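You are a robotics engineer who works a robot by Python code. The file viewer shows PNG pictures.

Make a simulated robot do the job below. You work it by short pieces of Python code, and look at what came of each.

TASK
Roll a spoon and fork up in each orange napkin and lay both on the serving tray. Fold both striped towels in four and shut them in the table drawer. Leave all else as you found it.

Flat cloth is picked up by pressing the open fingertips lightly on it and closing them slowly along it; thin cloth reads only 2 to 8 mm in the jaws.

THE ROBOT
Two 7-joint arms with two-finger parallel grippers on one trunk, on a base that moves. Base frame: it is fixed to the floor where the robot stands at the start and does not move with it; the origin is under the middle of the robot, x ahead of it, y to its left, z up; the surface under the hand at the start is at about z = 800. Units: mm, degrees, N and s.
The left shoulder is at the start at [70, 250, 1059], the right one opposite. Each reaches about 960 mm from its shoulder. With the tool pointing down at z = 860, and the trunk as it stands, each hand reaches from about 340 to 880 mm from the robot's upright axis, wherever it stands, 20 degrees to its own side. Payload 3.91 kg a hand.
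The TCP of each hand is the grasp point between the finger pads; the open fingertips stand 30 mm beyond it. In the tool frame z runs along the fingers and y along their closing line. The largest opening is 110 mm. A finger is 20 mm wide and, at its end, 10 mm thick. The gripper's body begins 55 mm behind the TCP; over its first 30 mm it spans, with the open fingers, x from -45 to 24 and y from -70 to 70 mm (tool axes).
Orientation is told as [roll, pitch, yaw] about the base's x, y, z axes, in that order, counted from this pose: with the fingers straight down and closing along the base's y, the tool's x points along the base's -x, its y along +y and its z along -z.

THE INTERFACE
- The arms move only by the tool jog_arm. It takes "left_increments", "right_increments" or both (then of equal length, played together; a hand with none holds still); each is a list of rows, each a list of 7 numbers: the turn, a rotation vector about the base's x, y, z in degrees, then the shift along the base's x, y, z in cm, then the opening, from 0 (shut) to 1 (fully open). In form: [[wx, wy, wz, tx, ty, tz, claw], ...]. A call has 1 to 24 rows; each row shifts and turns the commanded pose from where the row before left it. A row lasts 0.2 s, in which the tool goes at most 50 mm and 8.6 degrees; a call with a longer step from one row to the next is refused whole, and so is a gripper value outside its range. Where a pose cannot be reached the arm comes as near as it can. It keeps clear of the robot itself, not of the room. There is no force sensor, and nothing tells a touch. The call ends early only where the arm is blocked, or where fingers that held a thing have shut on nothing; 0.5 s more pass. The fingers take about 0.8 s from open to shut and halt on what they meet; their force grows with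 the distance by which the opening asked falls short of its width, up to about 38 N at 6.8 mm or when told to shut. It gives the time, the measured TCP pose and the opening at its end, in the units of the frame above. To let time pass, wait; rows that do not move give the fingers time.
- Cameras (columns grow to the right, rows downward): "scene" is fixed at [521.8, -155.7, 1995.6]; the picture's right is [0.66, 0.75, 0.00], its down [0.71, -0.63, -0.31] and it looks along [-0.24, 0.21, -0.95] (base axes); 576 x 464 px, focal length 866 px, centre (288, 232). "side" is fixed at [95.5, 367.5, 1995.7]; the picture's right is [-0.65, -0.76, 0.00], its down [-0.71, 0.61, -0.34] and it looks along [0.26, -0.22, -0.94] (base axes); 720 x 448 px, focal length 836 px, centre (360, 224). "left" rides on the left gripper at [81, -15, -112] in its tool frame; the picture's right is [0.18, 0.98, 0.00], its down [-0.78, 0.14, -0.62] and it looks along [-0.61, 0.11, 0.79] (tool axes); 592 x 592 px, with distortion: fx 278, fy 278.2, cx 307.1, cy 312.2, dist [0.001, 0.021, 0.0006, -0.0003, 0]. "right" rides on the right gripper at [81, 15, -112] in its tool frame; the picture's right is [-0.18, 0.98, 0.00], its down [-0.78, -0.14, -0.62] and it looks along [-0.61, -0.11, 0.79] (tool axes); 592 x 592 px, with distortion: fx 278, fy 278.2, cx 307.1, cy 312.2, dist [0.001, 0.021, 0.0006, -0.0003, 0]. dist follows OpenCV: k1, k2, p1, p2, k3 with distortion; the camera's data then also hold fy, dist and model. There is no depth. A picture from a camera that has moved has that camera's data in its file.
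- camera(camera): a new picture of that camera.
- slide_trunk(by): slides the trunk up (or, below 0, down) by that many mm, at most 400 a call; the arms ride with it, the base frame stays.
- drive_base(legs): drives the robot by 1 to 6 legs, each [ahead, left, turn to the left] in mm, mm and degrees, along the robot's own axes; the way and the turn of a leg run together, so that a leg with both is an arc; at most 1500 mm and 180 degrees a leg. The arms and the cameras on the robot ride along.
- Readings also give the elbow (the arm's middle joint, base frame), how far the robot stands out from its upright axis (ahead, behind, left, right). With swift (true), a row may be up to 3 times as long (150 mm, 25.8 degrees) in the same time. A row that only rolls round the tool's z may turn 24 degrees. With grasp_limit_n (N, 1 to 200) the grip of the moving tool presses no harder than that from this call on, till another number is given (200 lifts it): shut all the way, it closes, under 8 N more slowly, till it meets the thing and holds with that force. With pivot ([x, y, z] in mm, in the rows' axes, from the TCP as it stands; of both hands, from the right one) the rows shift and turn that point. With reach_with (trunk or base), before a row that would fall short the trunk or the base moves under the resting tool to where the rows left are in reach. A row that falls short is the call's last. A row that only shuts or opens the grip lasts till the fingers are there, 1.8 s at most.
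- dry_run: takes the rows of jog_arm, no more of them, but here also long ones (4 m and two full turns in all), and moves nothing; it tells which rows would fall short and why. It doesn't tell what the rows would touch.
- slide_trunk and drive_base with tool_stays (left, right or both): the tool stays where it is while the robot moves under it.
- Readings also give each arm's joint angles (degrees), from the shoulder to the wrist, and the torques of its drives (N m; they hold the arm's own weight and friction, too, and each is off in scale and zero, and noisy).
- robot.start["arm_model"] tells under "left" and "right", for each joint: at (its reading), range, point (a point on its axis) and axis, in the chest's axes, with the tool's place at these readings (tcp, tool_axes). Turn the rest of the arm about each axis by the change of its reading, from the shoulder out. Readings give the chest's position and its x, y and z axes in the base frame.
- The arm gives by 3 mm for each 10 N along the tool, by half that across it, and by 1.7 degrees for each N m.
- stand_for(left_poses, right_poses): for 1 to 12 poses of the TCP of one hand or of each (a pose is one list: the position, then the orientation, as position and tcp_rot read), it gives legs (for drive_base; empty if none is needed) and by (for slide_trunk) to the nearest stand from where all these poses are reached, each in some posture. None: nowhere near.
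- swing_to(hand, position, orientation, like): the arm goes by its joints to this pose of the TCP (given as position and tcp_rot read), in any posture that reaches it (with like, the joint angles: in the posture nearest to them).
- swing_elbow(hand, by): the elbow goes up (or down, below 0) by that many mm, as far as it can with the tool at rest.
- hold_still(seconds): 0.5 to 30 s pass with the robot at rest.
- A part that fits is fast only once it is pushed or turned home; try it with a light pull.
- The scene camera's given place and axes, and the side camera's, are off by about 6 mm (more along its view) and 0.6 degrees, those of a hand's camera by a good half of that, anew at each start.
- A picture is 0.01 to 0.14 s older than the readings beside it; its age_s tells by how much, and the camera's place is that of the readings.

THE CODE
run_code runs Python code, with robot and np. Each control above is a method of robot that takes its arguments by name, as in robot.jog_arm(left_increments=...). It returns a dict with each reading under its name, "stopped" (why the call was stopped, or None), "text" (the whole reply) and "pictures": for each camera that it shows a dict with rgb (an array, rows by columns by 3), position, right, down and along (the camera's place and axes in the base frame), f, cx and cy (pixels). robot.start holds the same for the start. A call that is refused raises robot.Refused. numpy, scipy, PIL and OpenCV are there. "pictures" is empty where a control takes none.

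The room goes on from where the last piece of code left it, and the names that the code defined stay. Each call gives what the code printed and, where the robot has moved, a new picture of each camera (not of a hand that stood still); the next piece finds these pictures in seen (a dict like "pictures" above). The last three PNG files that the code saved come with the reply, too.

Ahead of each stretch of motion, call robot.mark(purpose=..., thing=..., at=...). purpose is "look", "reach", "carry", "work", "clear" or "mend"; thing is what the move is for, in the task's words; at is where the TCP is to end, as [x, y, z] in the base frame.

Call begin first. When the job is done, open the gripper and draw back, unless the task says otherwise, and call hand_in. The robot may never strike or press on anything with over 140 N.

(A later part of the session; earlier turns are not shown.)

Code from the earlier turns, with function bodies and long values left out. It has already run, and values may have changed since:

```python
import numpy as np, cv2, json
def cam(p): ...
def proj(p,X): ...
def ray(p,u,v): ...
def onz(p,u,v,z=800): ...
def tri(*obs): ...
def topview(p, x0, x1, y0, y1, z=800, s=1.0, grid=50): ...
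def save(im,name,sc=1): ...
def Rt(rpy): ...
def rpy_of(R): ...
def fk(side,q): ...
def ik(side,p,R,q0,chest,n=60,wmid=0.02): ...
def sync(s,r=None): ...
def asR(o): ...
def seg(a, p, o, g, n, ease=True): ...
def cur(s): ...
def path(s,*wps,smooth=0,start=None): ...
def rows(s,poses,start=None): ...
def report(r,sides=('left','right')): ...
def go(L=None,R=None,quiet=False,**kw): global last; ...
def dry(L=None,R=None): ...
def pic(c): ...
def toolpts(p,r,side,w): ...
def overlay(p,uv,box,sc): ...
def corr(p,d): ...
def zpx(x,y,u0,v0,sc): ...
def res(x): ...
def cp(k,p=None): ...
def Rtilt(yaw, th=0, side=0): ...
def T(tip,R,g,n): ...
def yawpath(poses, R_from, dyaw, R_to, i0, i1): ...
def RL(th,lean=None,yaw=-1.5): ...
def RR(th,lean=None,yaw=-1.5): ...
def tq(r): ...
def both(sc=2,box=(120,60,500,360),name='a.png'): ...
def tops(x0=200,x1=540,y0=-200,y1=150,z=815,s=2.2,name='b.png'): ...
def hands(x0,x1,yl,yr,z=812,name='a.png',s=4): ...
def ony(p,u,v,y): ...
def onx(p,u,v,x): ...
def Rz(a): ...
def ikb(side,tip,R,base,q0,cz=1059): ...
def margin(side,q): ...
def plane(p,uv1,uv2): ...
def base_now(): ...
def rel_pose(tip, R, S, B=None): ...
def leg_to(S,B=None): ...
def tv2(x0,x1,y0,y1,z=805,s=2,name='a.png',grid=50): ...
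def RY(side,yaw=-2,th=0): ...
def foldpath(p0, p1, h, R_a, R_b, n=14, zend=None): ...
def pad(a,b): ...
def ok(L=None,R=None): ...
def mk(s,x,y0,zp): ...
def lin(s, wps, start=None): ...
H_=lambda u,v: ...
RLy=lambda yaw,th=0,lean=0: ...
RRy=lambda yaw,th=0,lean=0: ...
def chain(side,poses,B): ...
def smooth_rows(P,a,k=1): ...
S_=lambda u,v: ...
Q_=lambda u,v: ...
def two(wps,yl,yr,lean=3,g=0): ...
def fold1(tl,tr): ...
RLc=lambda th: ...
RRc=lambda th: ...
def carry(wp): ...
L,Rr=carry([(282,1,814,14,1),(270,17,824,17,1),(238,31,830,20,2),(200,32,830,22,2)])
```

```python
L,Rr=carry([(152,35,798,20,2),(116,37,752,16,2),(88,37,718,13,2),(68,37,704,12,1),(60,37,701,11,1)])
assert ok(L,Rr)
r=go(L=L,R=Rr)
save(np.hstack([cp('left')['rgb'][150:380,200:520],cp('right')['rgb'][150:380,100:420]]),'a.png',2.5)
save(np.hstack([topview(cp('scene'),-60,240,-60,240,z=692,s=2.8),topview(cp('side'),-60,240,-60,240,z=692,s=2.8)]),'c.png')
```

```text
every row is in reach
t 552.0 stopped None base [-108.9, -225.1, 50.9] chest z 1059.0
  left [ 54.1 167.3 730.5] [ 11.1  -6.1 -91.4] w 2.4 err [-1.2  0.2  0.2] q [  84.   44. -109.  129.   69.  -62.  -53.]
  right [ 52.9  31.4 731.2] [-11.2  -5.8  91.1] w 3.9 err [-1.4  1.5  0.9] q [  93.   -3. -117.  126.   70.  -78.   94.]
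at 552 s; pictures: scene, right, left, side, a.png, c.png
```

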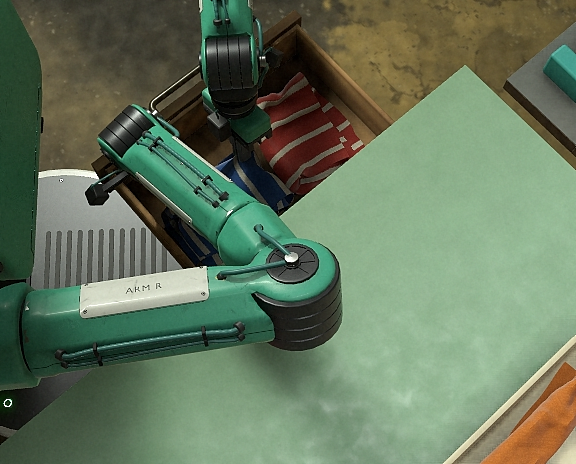

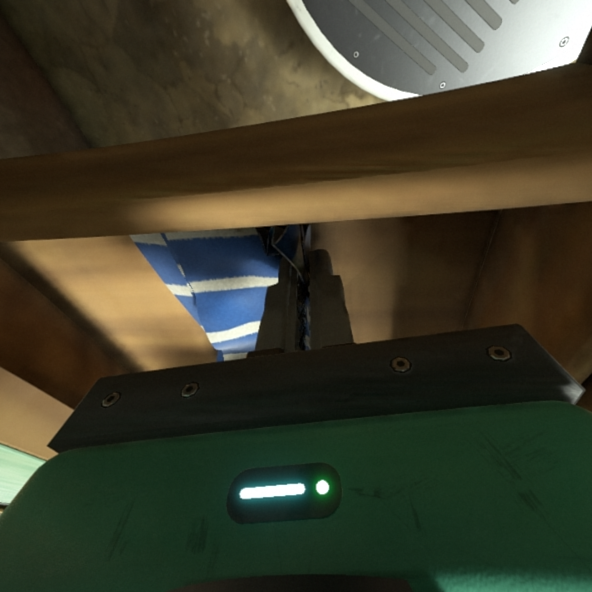

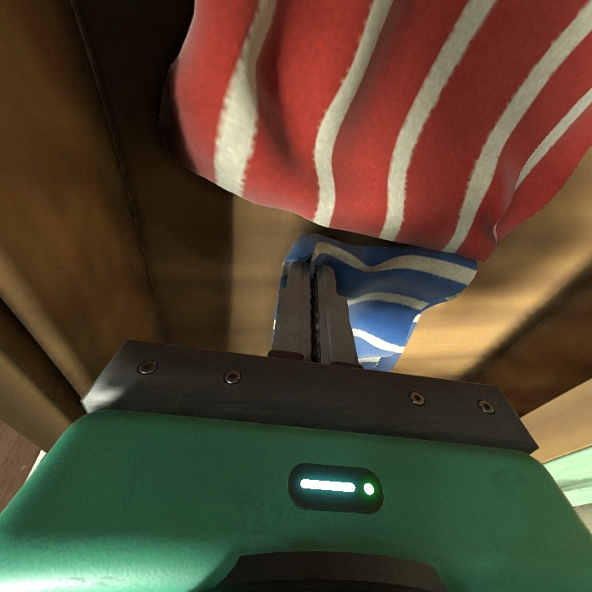

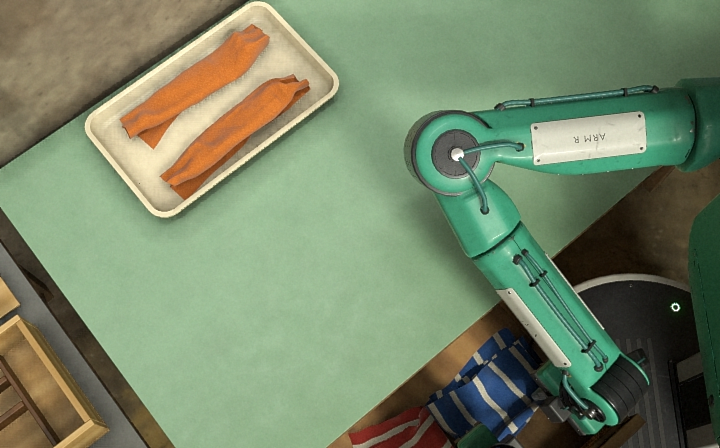

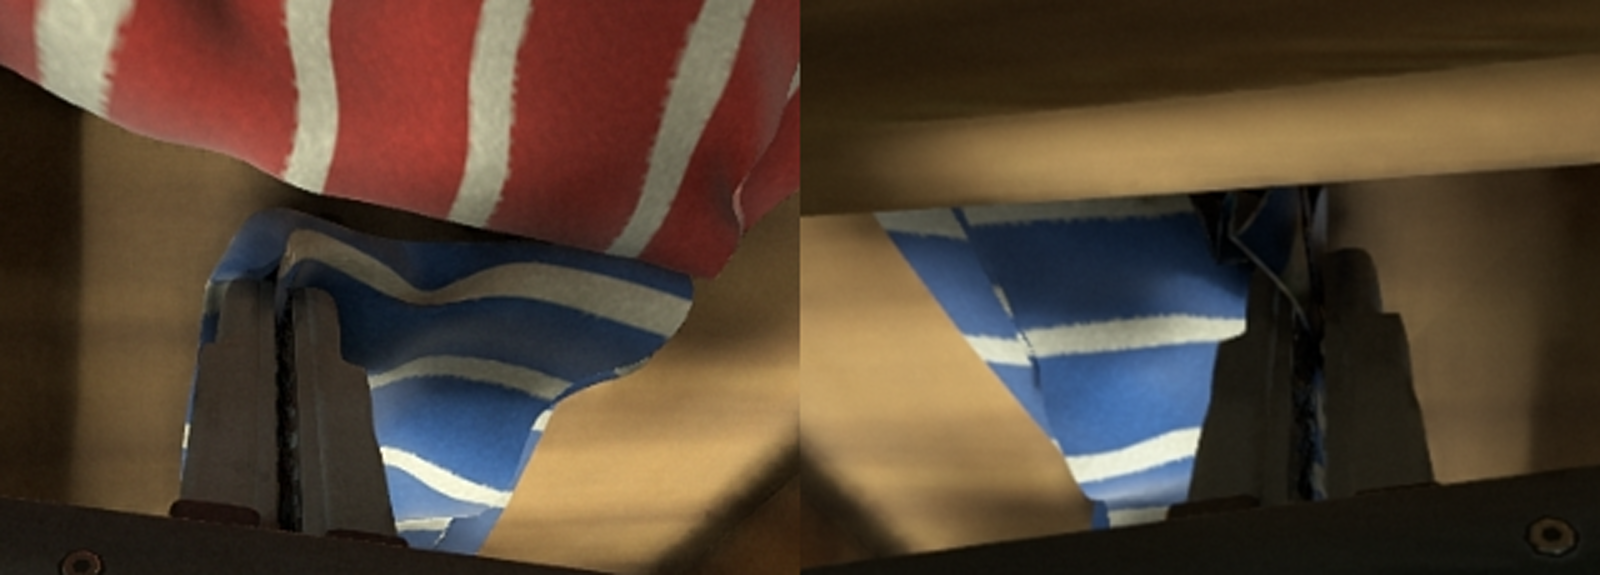

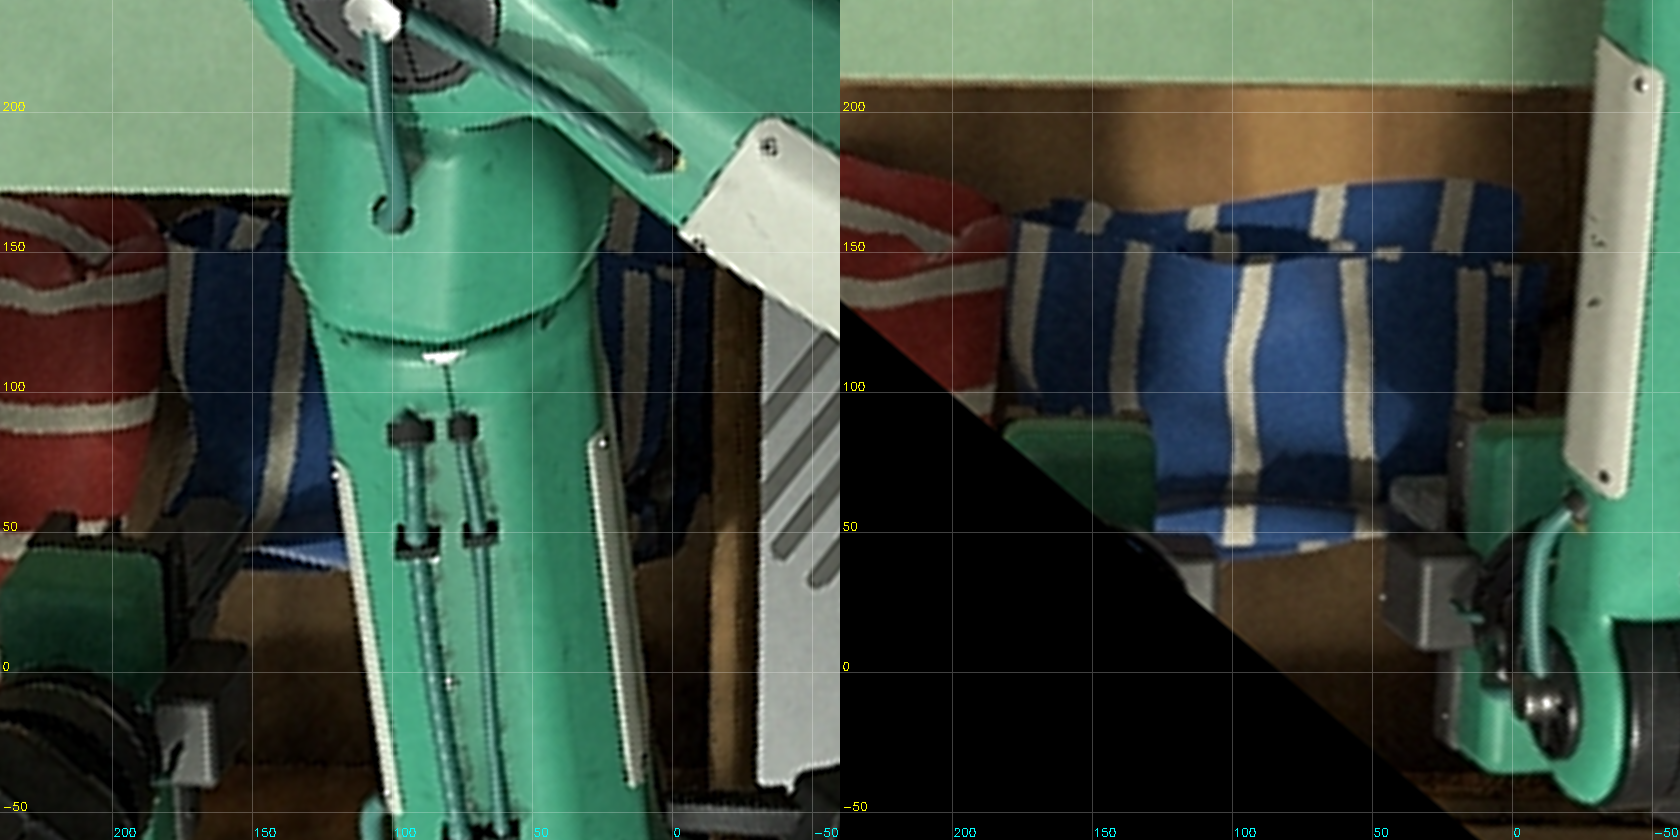

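```python
robot.mark(purpose='clear',thing='blue striped towel',at=[20,25,870])
wp=[(59,702,11,26,2),(44,704,6,26,2),(26,711,1,26,2),(20,745,0,26,1),(20,840,0,26,3)]
L=lin('left',[T((x+1,164,z),RLc(th),g,n) for x,z,th,g,n in wp]);Rr=lin('right',[T((x,33,z),RRc(th),g,n) for x,z,th,g,n in wp])
assert ok(L,Rr)
r=go(L=L,R=Rr)
save(np.hstack([topview(cp('left'),-50,230,-40,380,z=695,s=2,grid=50),topview(cp('right'),-50,230,-40,380,z=695,s=2,grid=50)]),'a.png')
save(np.hstack([topview(cp('scene'),-60,240,-60,380,z=692,s=1.9),topview(cp('side'),-60,240,-60,380,z=692,s=1.9)]),'c.png')
```

```text
every row is in reach
t 560.3 stopped None base [-108.9, -225.1, 50.9] chest z 1057.3
  left [ 19.8 166.7 869.2] [  0.1  -6.1 -89.9] w 26.4 err [-1.2 -0.4 -0.6] q [ 101.   46. -101.  134.   98.  -79.  -55.]
  right [ 19.8  30.8 870.2] [ 0.1 -5.8 90. ] w 25.8 err [-0.2  0.9  0.4] q [101.   3. -96. 131.  89. -78.  89.]
at 560 s; pictures: scene, right, left, side, a.png, c.png
```

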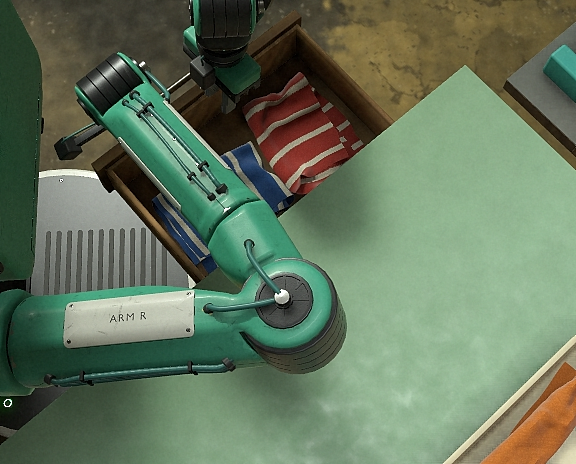

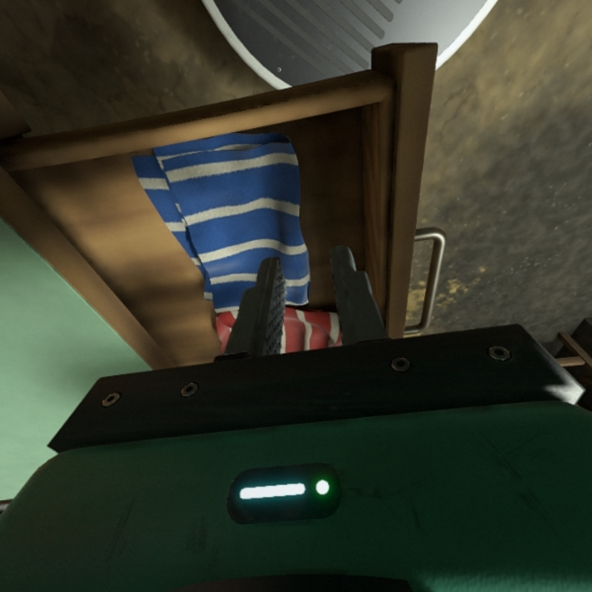

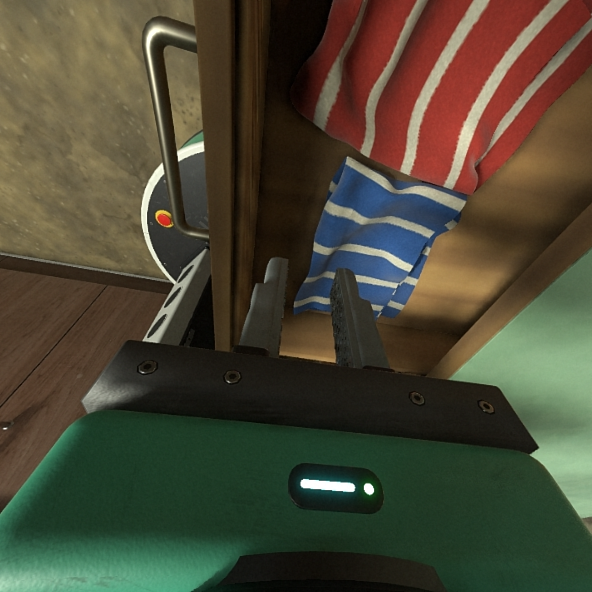

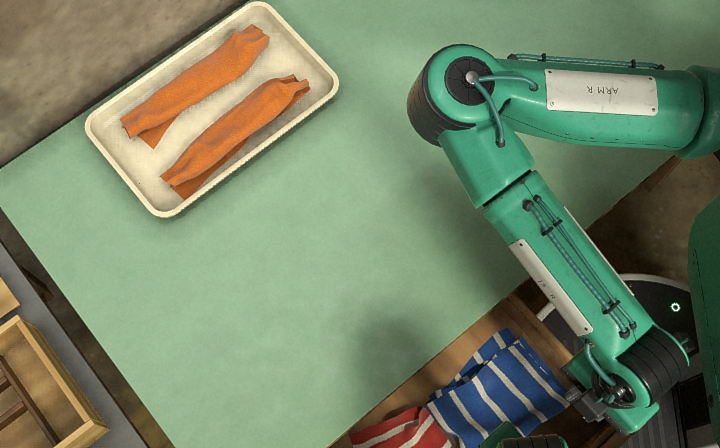

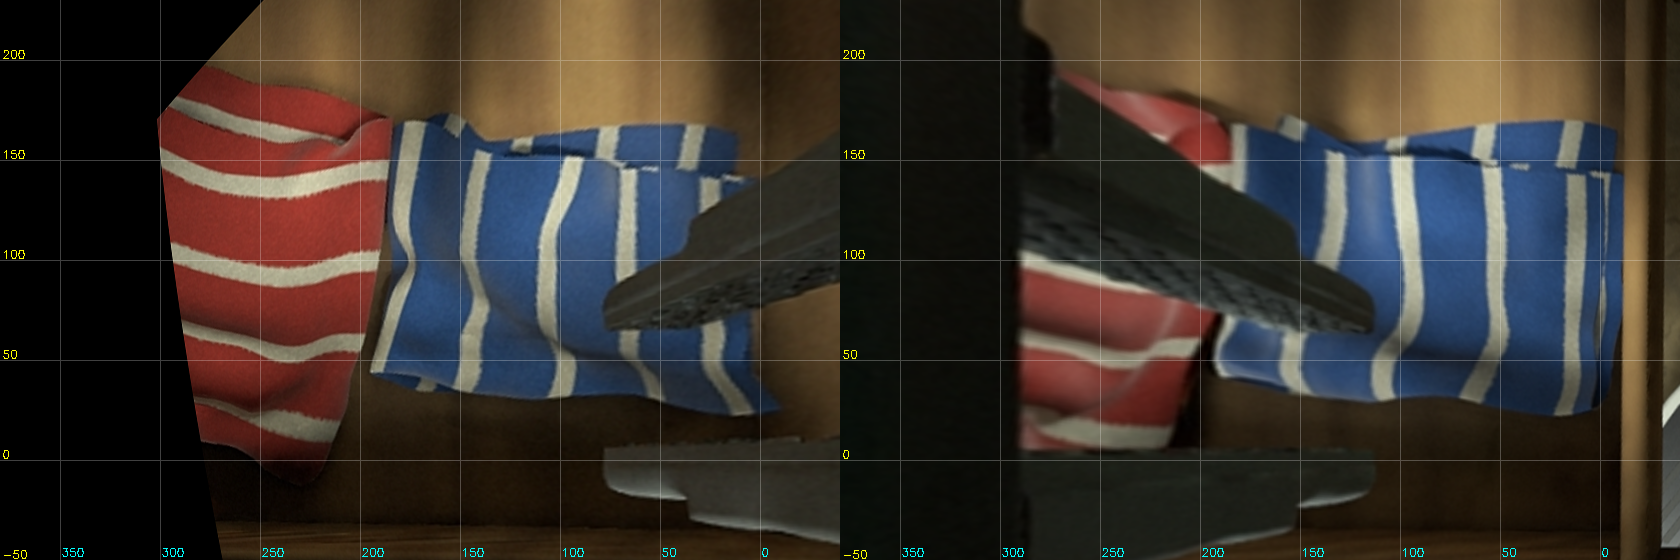

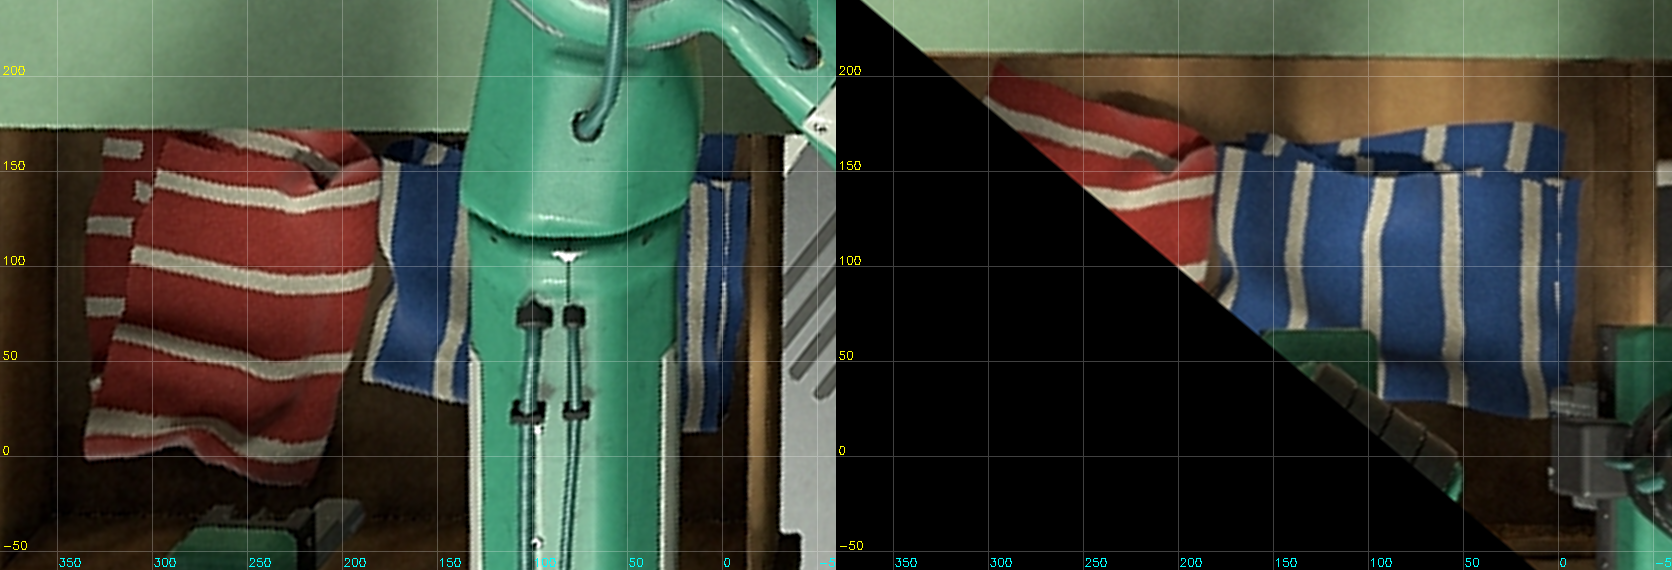

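```python
hl=cp('left')
print('bar',[onz(hl,u,v,725).round(0) for u,v in ((152,40),(165,130),(180,222))], [onz(cp('scene'),u,v,725).round(0) for u,v in ((155,102),(185,80),(213,59))])
for yb in (180,200,215):
    Rp30=RL(30,lean=0,yaw=0)
    L=lin('left',[T((-40,175,838),RL(8,lean=4,yaw=0),16,2),T((-120,yb,815),RL(20,lean=2,yaw=0),6,2),T((-140,yb,770),RL(27,lean=0,yaw=0),0,2),T((-135,yb,715),Rp30,0,2),T((-120,yb,708),Rp30,0,1),T((178,yb,708),Rp30,0,10)])
    Rr=lin('right',[T((40,20,870),RRc(0),30,1),T((300,-130,960),RR(0,lean=0,yaw=-10),50,9)])
    La,Ra_=pad(L,Rr)
    print(yb,dry(L=La,R=Ra_)['text'][:400])
```

```text
bar [array([-99., 241., 725.]), array([-101.,  193.,  725.]), array([-100.,  118.,  725.])] [array([-102.,  109.,  725.]), array([-101.,  171.,  725.]), array([-100.,  231.,  725.])]
left hand would fall short: row 2, 3, 4, 5, 6 (row 2: joint 4 at its end (1 is at the shoulder); short by 4.0 mm and 0.0 degrees; another posture of the arm reaches the last pose; with reach_with the robot looks for a place from which the rows are in reach)
right hand would fall short: row 6, 7, 8 (row 6: joint 4 at its end (1 is at the shoulder); short by 22.0 mm and 1.0 degrees; another posture of the arm reaches the last pose; with reach_with the robot looks for a place from which the rows are in reach)
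180 left hand would fall short: row 2, 3, 4, 5, 6 (row 2: joint 4 at its end (1 is at the shoulder); short by 4.0 mm and 0.0 degrees; another posture of the arm reaches the last pose; with reach_with the robot looks for a place from which the rows are in reach)
right hand would fall short: row 6, 7, 8 (row 6: joint 4 at its end (1 is at the shoulder); short by 22.0 mm and 1.0 degrees; another posture 
left hand would fall short: row 2, 3, 4, 5, 6 (row 2: joint 4 at its end (1 is at the shoulder); short by 4.0 mm and 0.0 degrees; another posture of the arm reaches the last pose; with reach_with the robot looks for a place from which the rows are in reach)
right hand would fall short: row 6, 7, 8 (row 6: joint 4 at its end (1 is at the shoulder); short by 22.0 mm and 1.0 degrees; another posture of the arm reaches the last pose; with reach_with the robot looks for a place from which the rows are in reach)
200 left hand would fall short: row 2, 3, 4, 5, 6 (row 2: joint 4 at its end (1 is at the shoulder); short by 4.0 mm and 0.0 degrees; another posture of the arm reaches the last pose; with reach_with the robot looks for a place from which the rows are in reach)
right hand would fall short: row 6, 7, 8 (row 6: joint 4 at its end (1 is at the shoulder); short by 22.0 mm and 1.0 degrees; another posture 
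left hand would fall short: row 2, 3, 4, 5, 6 (row 2: joint 4 at its end (1 is at the shoulder); short by 4.0 mm and 0.0 degrees; another posture of the arm reaches the last pose; with reach_with the robot looks for a place from which the rows are in reach)
right hand would fall short: row 6, 7, 8 (row 6: joint 4 at its end (1 is at the shoulder); short by 22.0 mm and 1.0 degrees; another posture of the arm reaches the last pose; with reach_with the robot looks for a place from which the rows are in reach)
215 left hand would fall short: row 2, 3, 4, 5, 6 (row 2: joint 4 at its end (1 is at the shoulder); short by 4.0 mm and 0.0 degrees; another posture of the arm reaches the last pose; with reach_with the robot looks for a place from which the rows are in reach)
right hand would fall short: row 6, 7, 8 (row 6: joint 4 at its end (1 is at the shoulder); short by 22.0 mm and 1.0 degrees; another posture
at 560 s; pictures: scene, side
```

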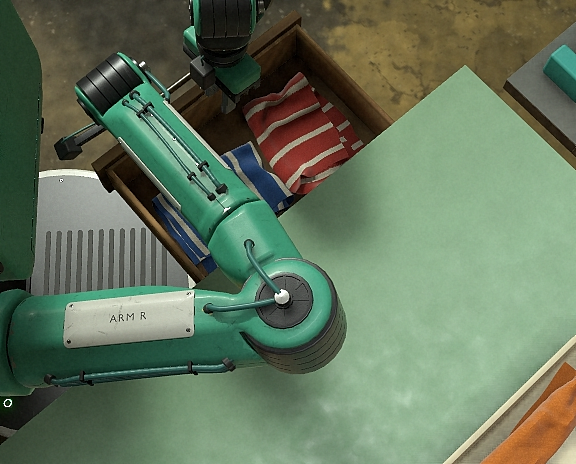

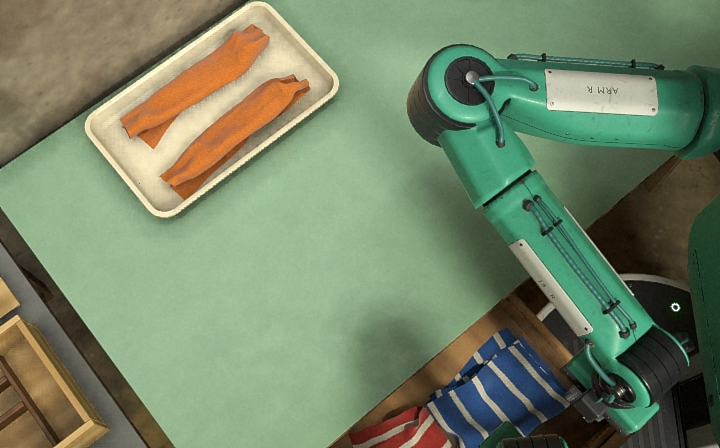

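```python
for yb in (190,205,218):
    L=lin('left',[T((0,200,838),RL(3,lean=5,yaw=0),20,1),T((-55,265,820),RL(12,lean=4,yaw=0),10,2),T((-125,290,800),RL(22,lean=3,yaw=0),0,2),T((-142,262,750),RL(28,lean=2,yaw=0),0,2),T((-135,yb+4,712),Rp30,0,2),T((-122,yb,708),Rp30,0,1)])
    L=smooth_rows(L,cur('left'))
    Lp=lin('left',[T((178,yb,708),Rp30,0,10)],start=L[-1])
    print(yb,dry(L=L+Lp)['text'][:300])
print(np.array([(o[0]+30*o[1][:,2]).round(0) for o in L]))
```

```text
left hand would fall short: row 9, 10 (row 9: joint 4 at its end (1 is at the shoulder); short by 30.0 mm and 1.0 degrees; another posture of the arm reaches the last pose; with reach_with the robot looks for a place from which the rows are in reach)
190 left hand would fall short: row 9, 10 (row 9: joint 4 at its end (1 is at the shoulder); short by 30.0 mm and 1.0 degrees; another posture of the arm reaches the last pose; with reach_with the robot looks for a place from which the rows are in reach)
left hand would fall short: row 9, 10 (row 9: joint 4 at its end (1 is at the shoulder); short by 10.0 mm and 1.0 degrees; another posture of the arm reaches the last pose; with reach_with the robot looks for a place from which the rows are in reach)
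205 left hand would fall short: row 9, 10 (row 9: joint 4 at its end (1 is at the shoulder); short by 10.0 mm and 1.0 degrees; another posture of the arm reaches the last pose; with reach_with the robot looks for a place from which the rows are in reach)
every row is in reach
218 every row is in reach
[[  -2.  199.  836.]
 [ -27.  232.  829.]
 [ -57.  260.  820.]
 [ -90.  277.  810.]
 [-118.  283.  796.]
 [-133.  276.  775.]
 [-139.  260.  752.]
 [-138.  242.  731.]
 [-133.  226.  716.]
 [-122.  218.  708.]]
at 560 s; pictures: scene, side
```

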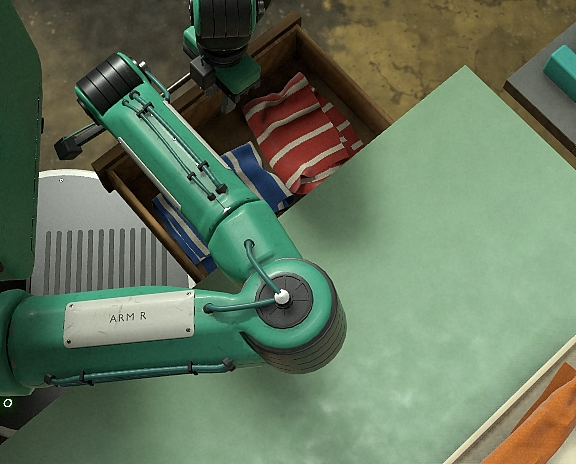

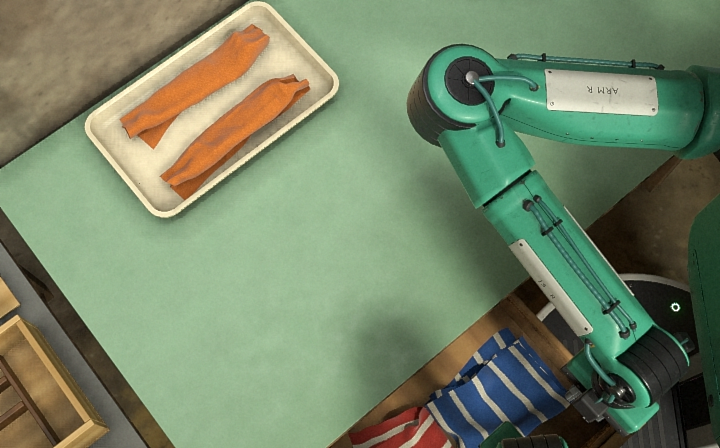

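```python
robot.mark(purpose='reach',thing='table drawer',at=[-137,218,734])
r=go(L=L)
save(cp('left')['rgb'][130:380,180:480],'a.png',3.5)
```

```text
t 563.5 stopped None base [-108.9, -225.1, 50.9] chest z 1057.1
  left [-138.4  217.8  734.2] [ 30.    0.  -90.1] w 0.0 err [-1.4 -0.2  0.2] q [  83.   93. -121.  144.   53.  -38.  -81.]
at 564 s; pictures: scene, left, side, a.png
```

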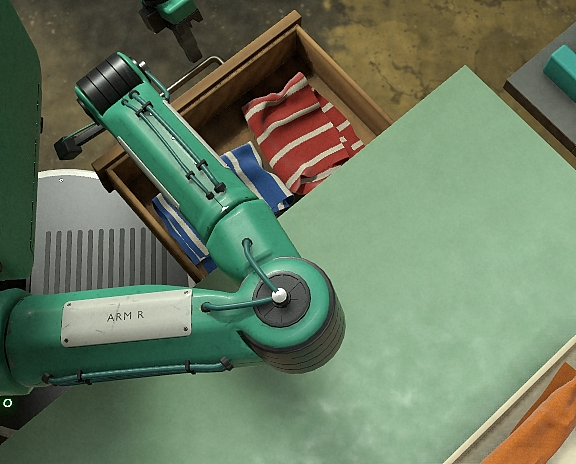

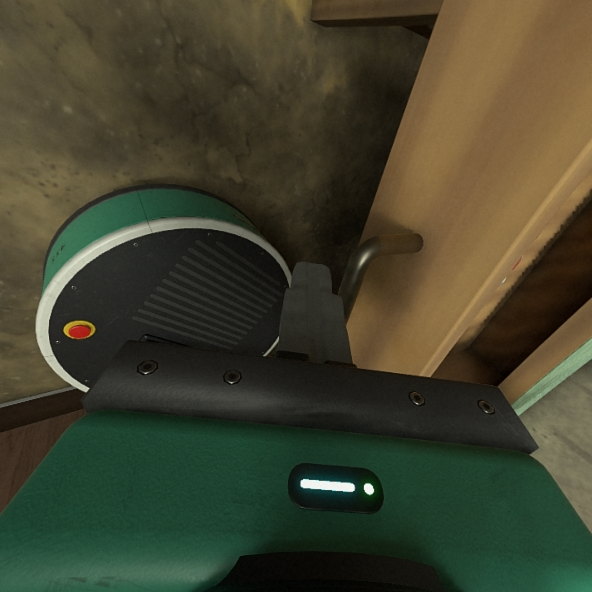

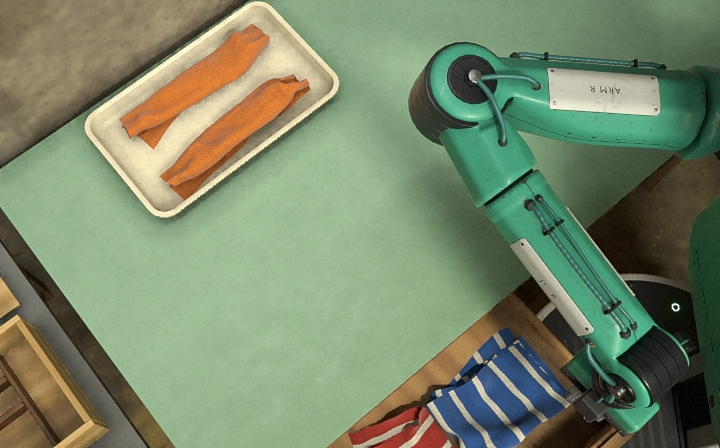

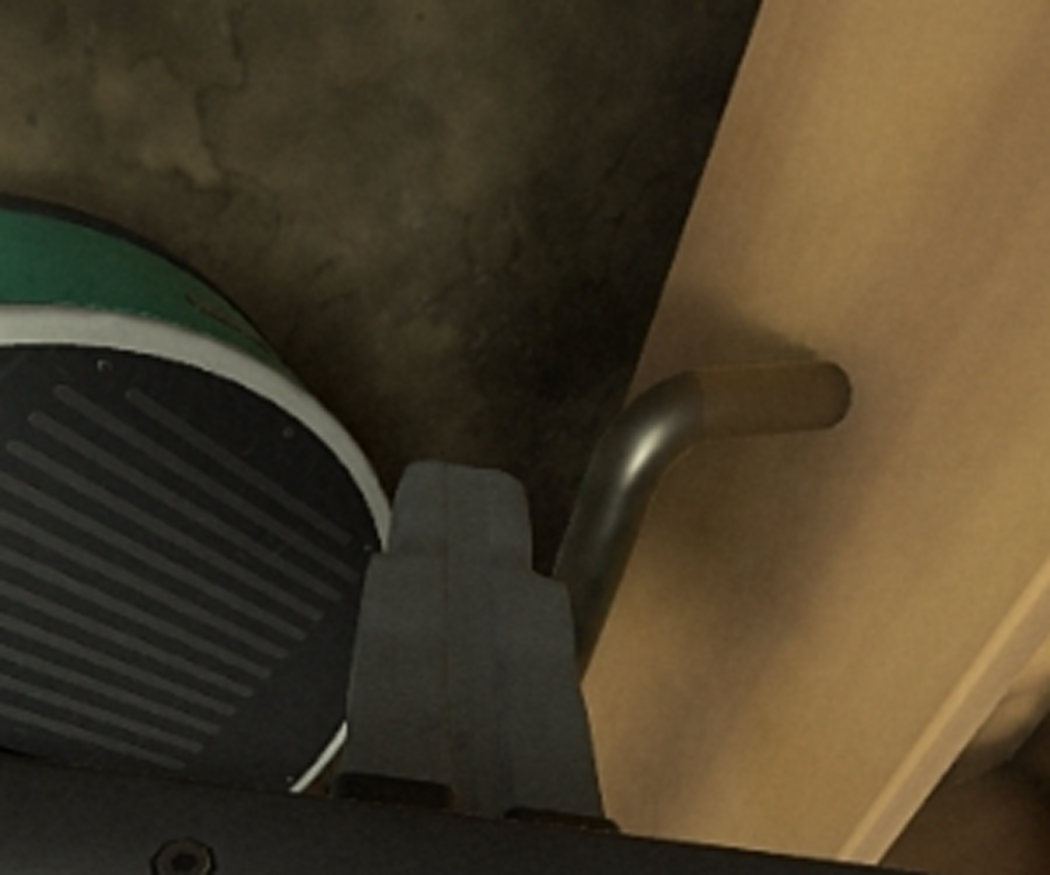

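```python
robot.mark(purpose='work',thing='table drawer',at=[167,210,734])
L=path('left',T((-108,218,708),Rp30,0,2),T((172,210,708),Rp30,0,14))
assert ok(L,None)
r=go(L=L);tq(r)
save(cp('left')['rgb'][100:380,180:592],'a.png',3)
```

```text
every row is in reach
t 567.1 stopped None base [-108.9, -225.0, 50.9] chest z 1057.8
  left [153.6 212.7 732.6] [ 29.6   0.5 -89.6] w 0.0 err [-3.4  2.7 -1.4] q [  84.   40. -109.  121.   51.  -50.  -46.]
   tq [20.81, -4.59, 12.33, 4.75, -0.59, 2.73, -0.08] [15.04, 2.98, 11.96, -0.98, -0.1, -0.29, 0.24]
at 567 s; pictures: scene, left, side, a.png
```

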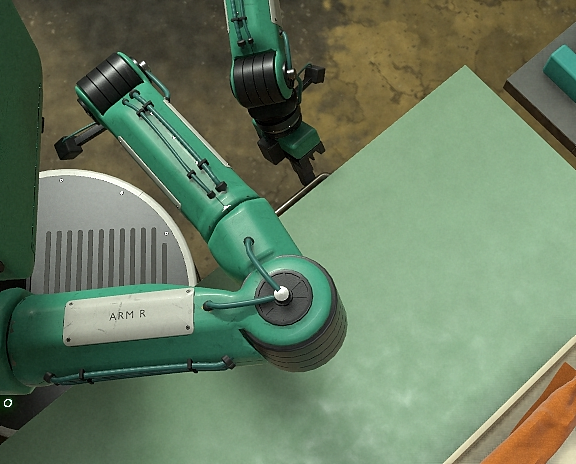

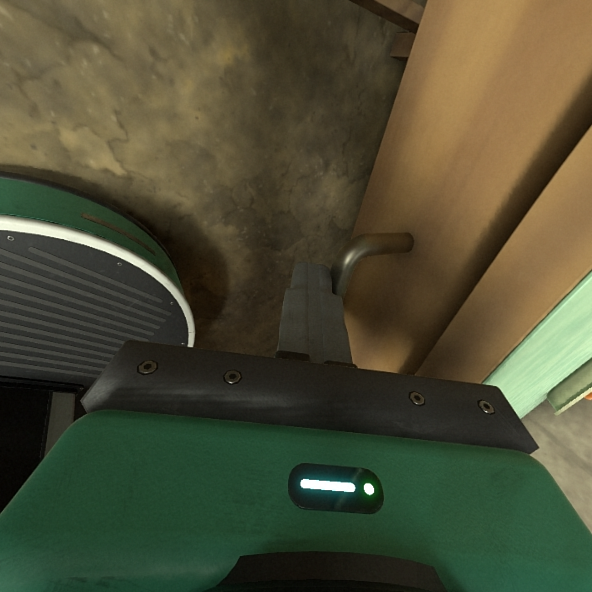

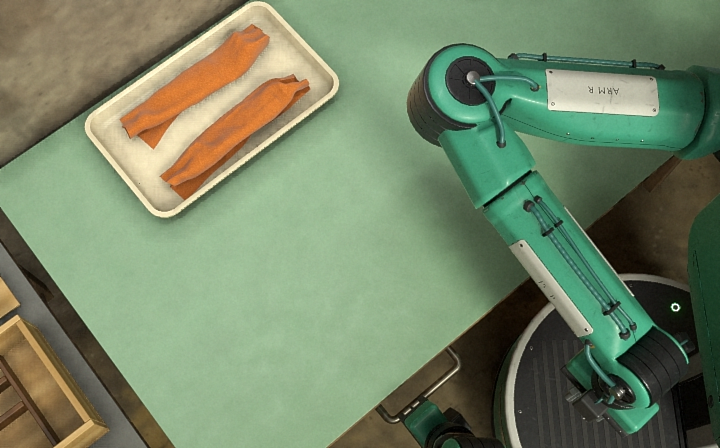

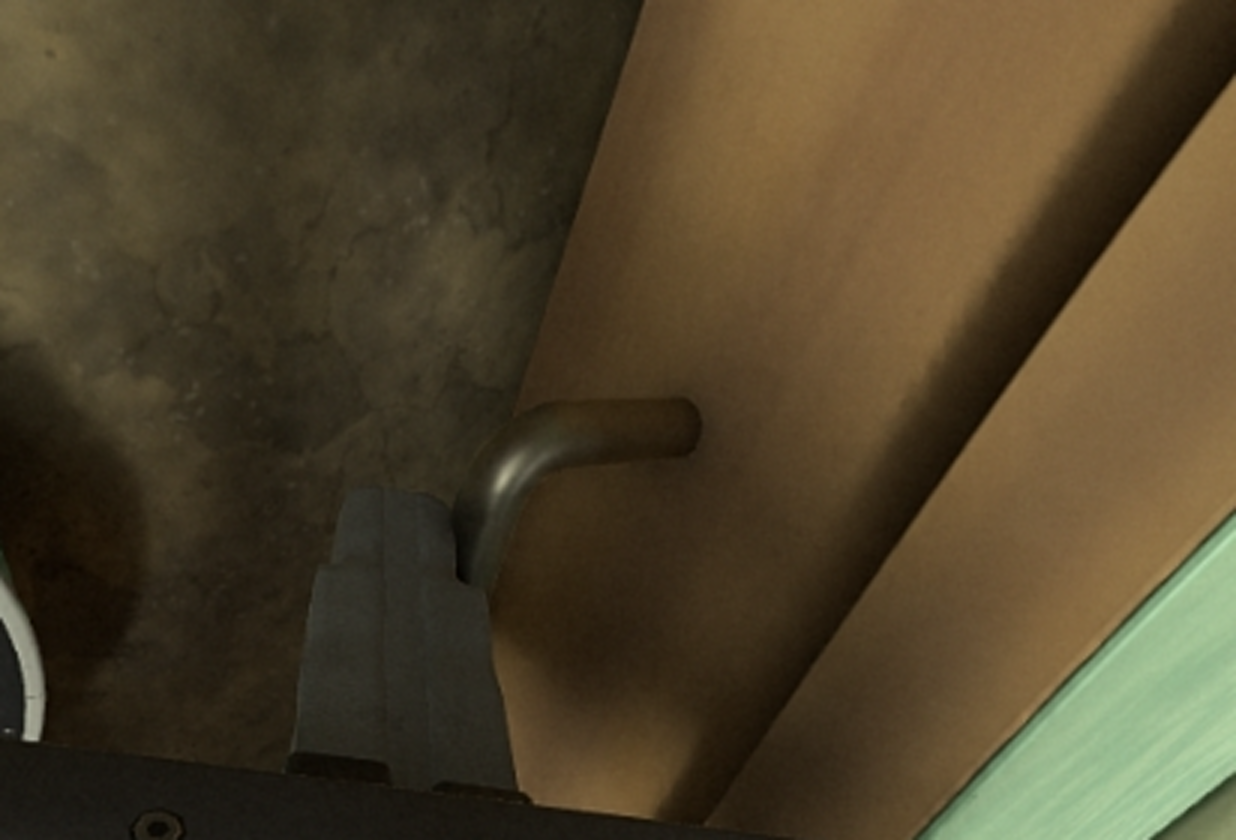

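```python
p0=robot.start['pictures']
def cmp(name='a.png'):
    a=[topview(x,130,230,80,270,z=725,s=4,grid=10) for x in (p0['side'],cp('side'),p0['scene'],cp('scene'))]
    save(np.vstack([np.hstack(a[:2]),np.hstack(a[2:])]),name)
cmp()
```

```text
at 567 s; pictures: a.png
```

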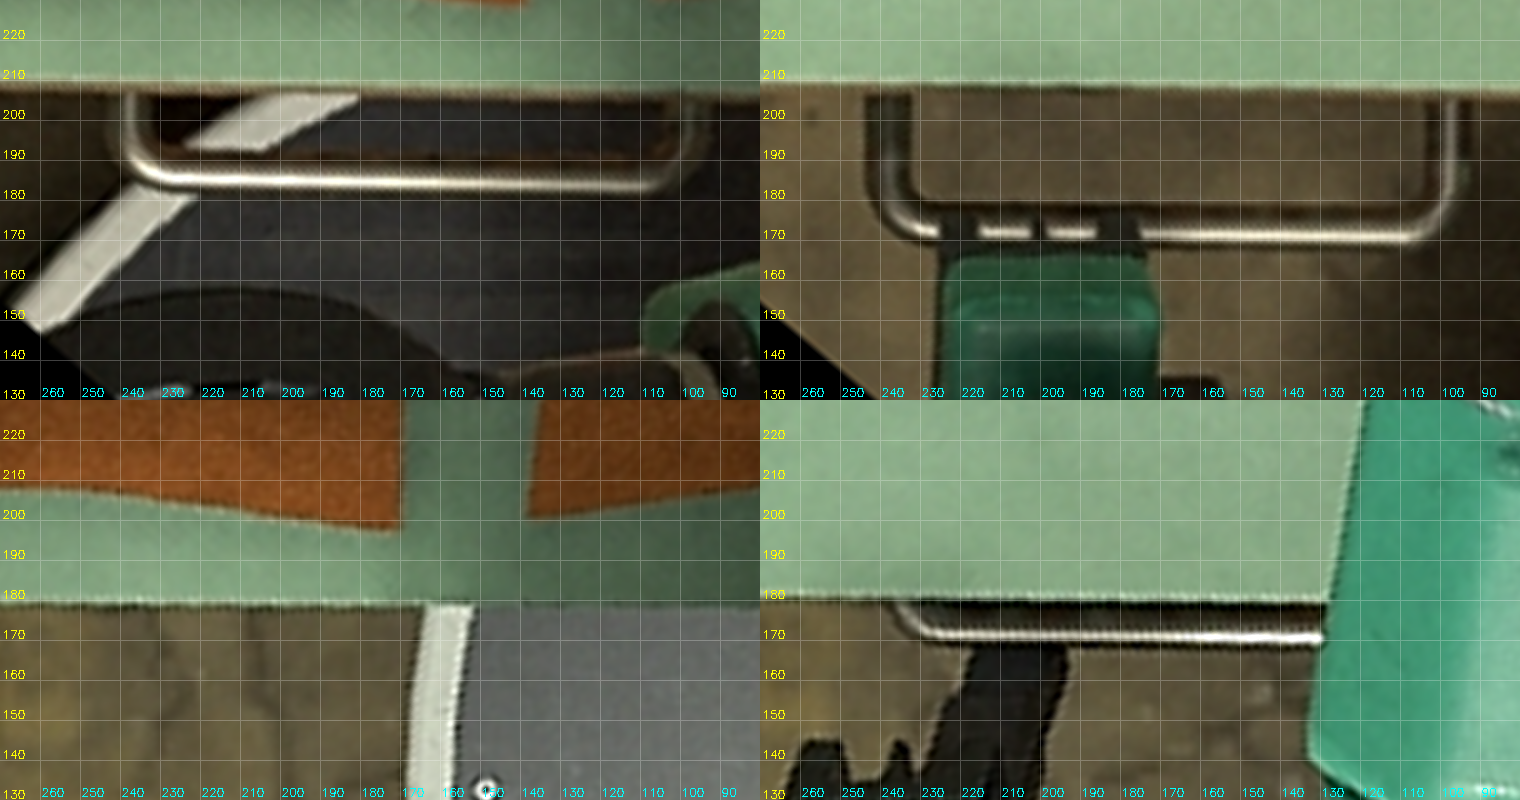

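```python
robot.mark(purpose='work',thing='table drawer',at=[173,210,734])
L=path('left',T((188,210,708),Rp30,0,4))
r=go(L=L);tq(r)
cmp()
```

```text
t 568.3 stopped None base [-109.0, -225.1, 50.9] chest z 1058.8
  left [166.  212.6 732.5] [ 29.5   0.5 -89.7] w 0.0 err [-7.   2.6 -1.5] q [  84.   38. -110.  119.   52.  -49.  -46.]
   tq [23.04, -6.61, 14.61, 2.91, -1.1, 3.45, -0.07] [13.87, 4.47, 11.58, -1.01, -0.3, -0.17, 0.17]
at 568 s; pictures: scene, left, side, a.png
```

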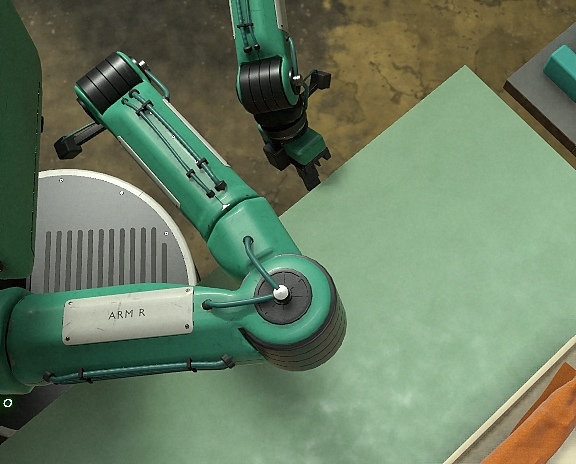

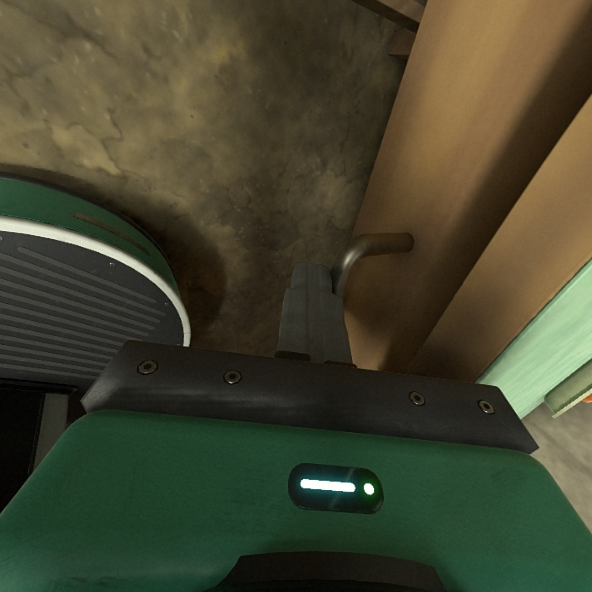

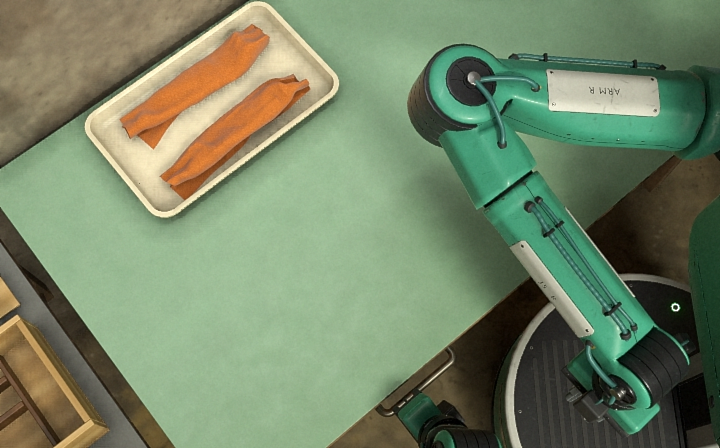

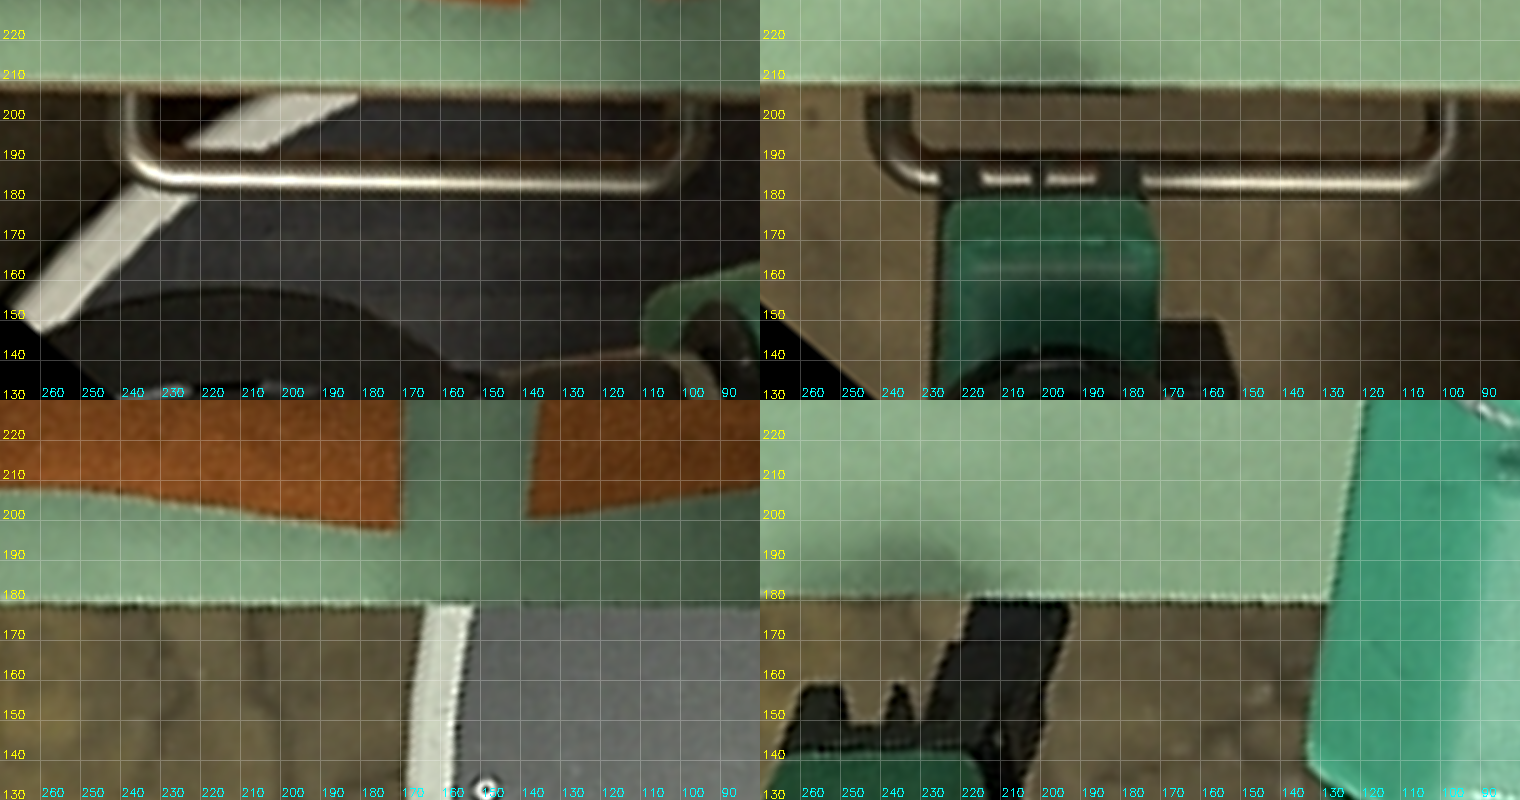

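```python
robot.mark(purpose='clear',thing='table drawer',at=[50,280,890])
L=lin('left',[T((150,212,712),Rp30,0,1),T((110,225,740),RL(24,lean=0,yaw=0),25,1),T((70,260,820),RL(10,lean=0,yaw=0),90,2),T((55,280,860),RL(3,lean=0,yaw=0),110,1)])
L=smooth_rows(L,cur('left'))
Rr=lin('right',[T((20,25,880),RRc(0),110,5)])
assert ok(L,Rr)
r=go(L=L,R=Rr)
cmp()
save(topview(cp('side'),580,860,-80,360,z=815,s=3.2,grid=0),'b.png')
save(np.hstack([p0['side']['rgb'],cp('side')['rgb']]),'c.png')
```

```text
every row is in reach
t 569.7 stopped None base [-108.9, -225.1, 50.9] chest z 1059.0
  left [ 51.6 280.5 890.3] [  3.4  -0.1 -90.3] w 109.8 err [-1.8  0.5  0.3] q [ 109.   49. -109.  121.   97.  -77.  -72.]
  right [ 19.1  23.  910.2] [ 0.  -5.9 90. ] w 110.1 err [-0.9  1.1  0.4] q [105.   4. -92. 132.  95. -80.  89.]
at 570 s; pictures: scene, right, left, side, a.png, b.png, c.png
```

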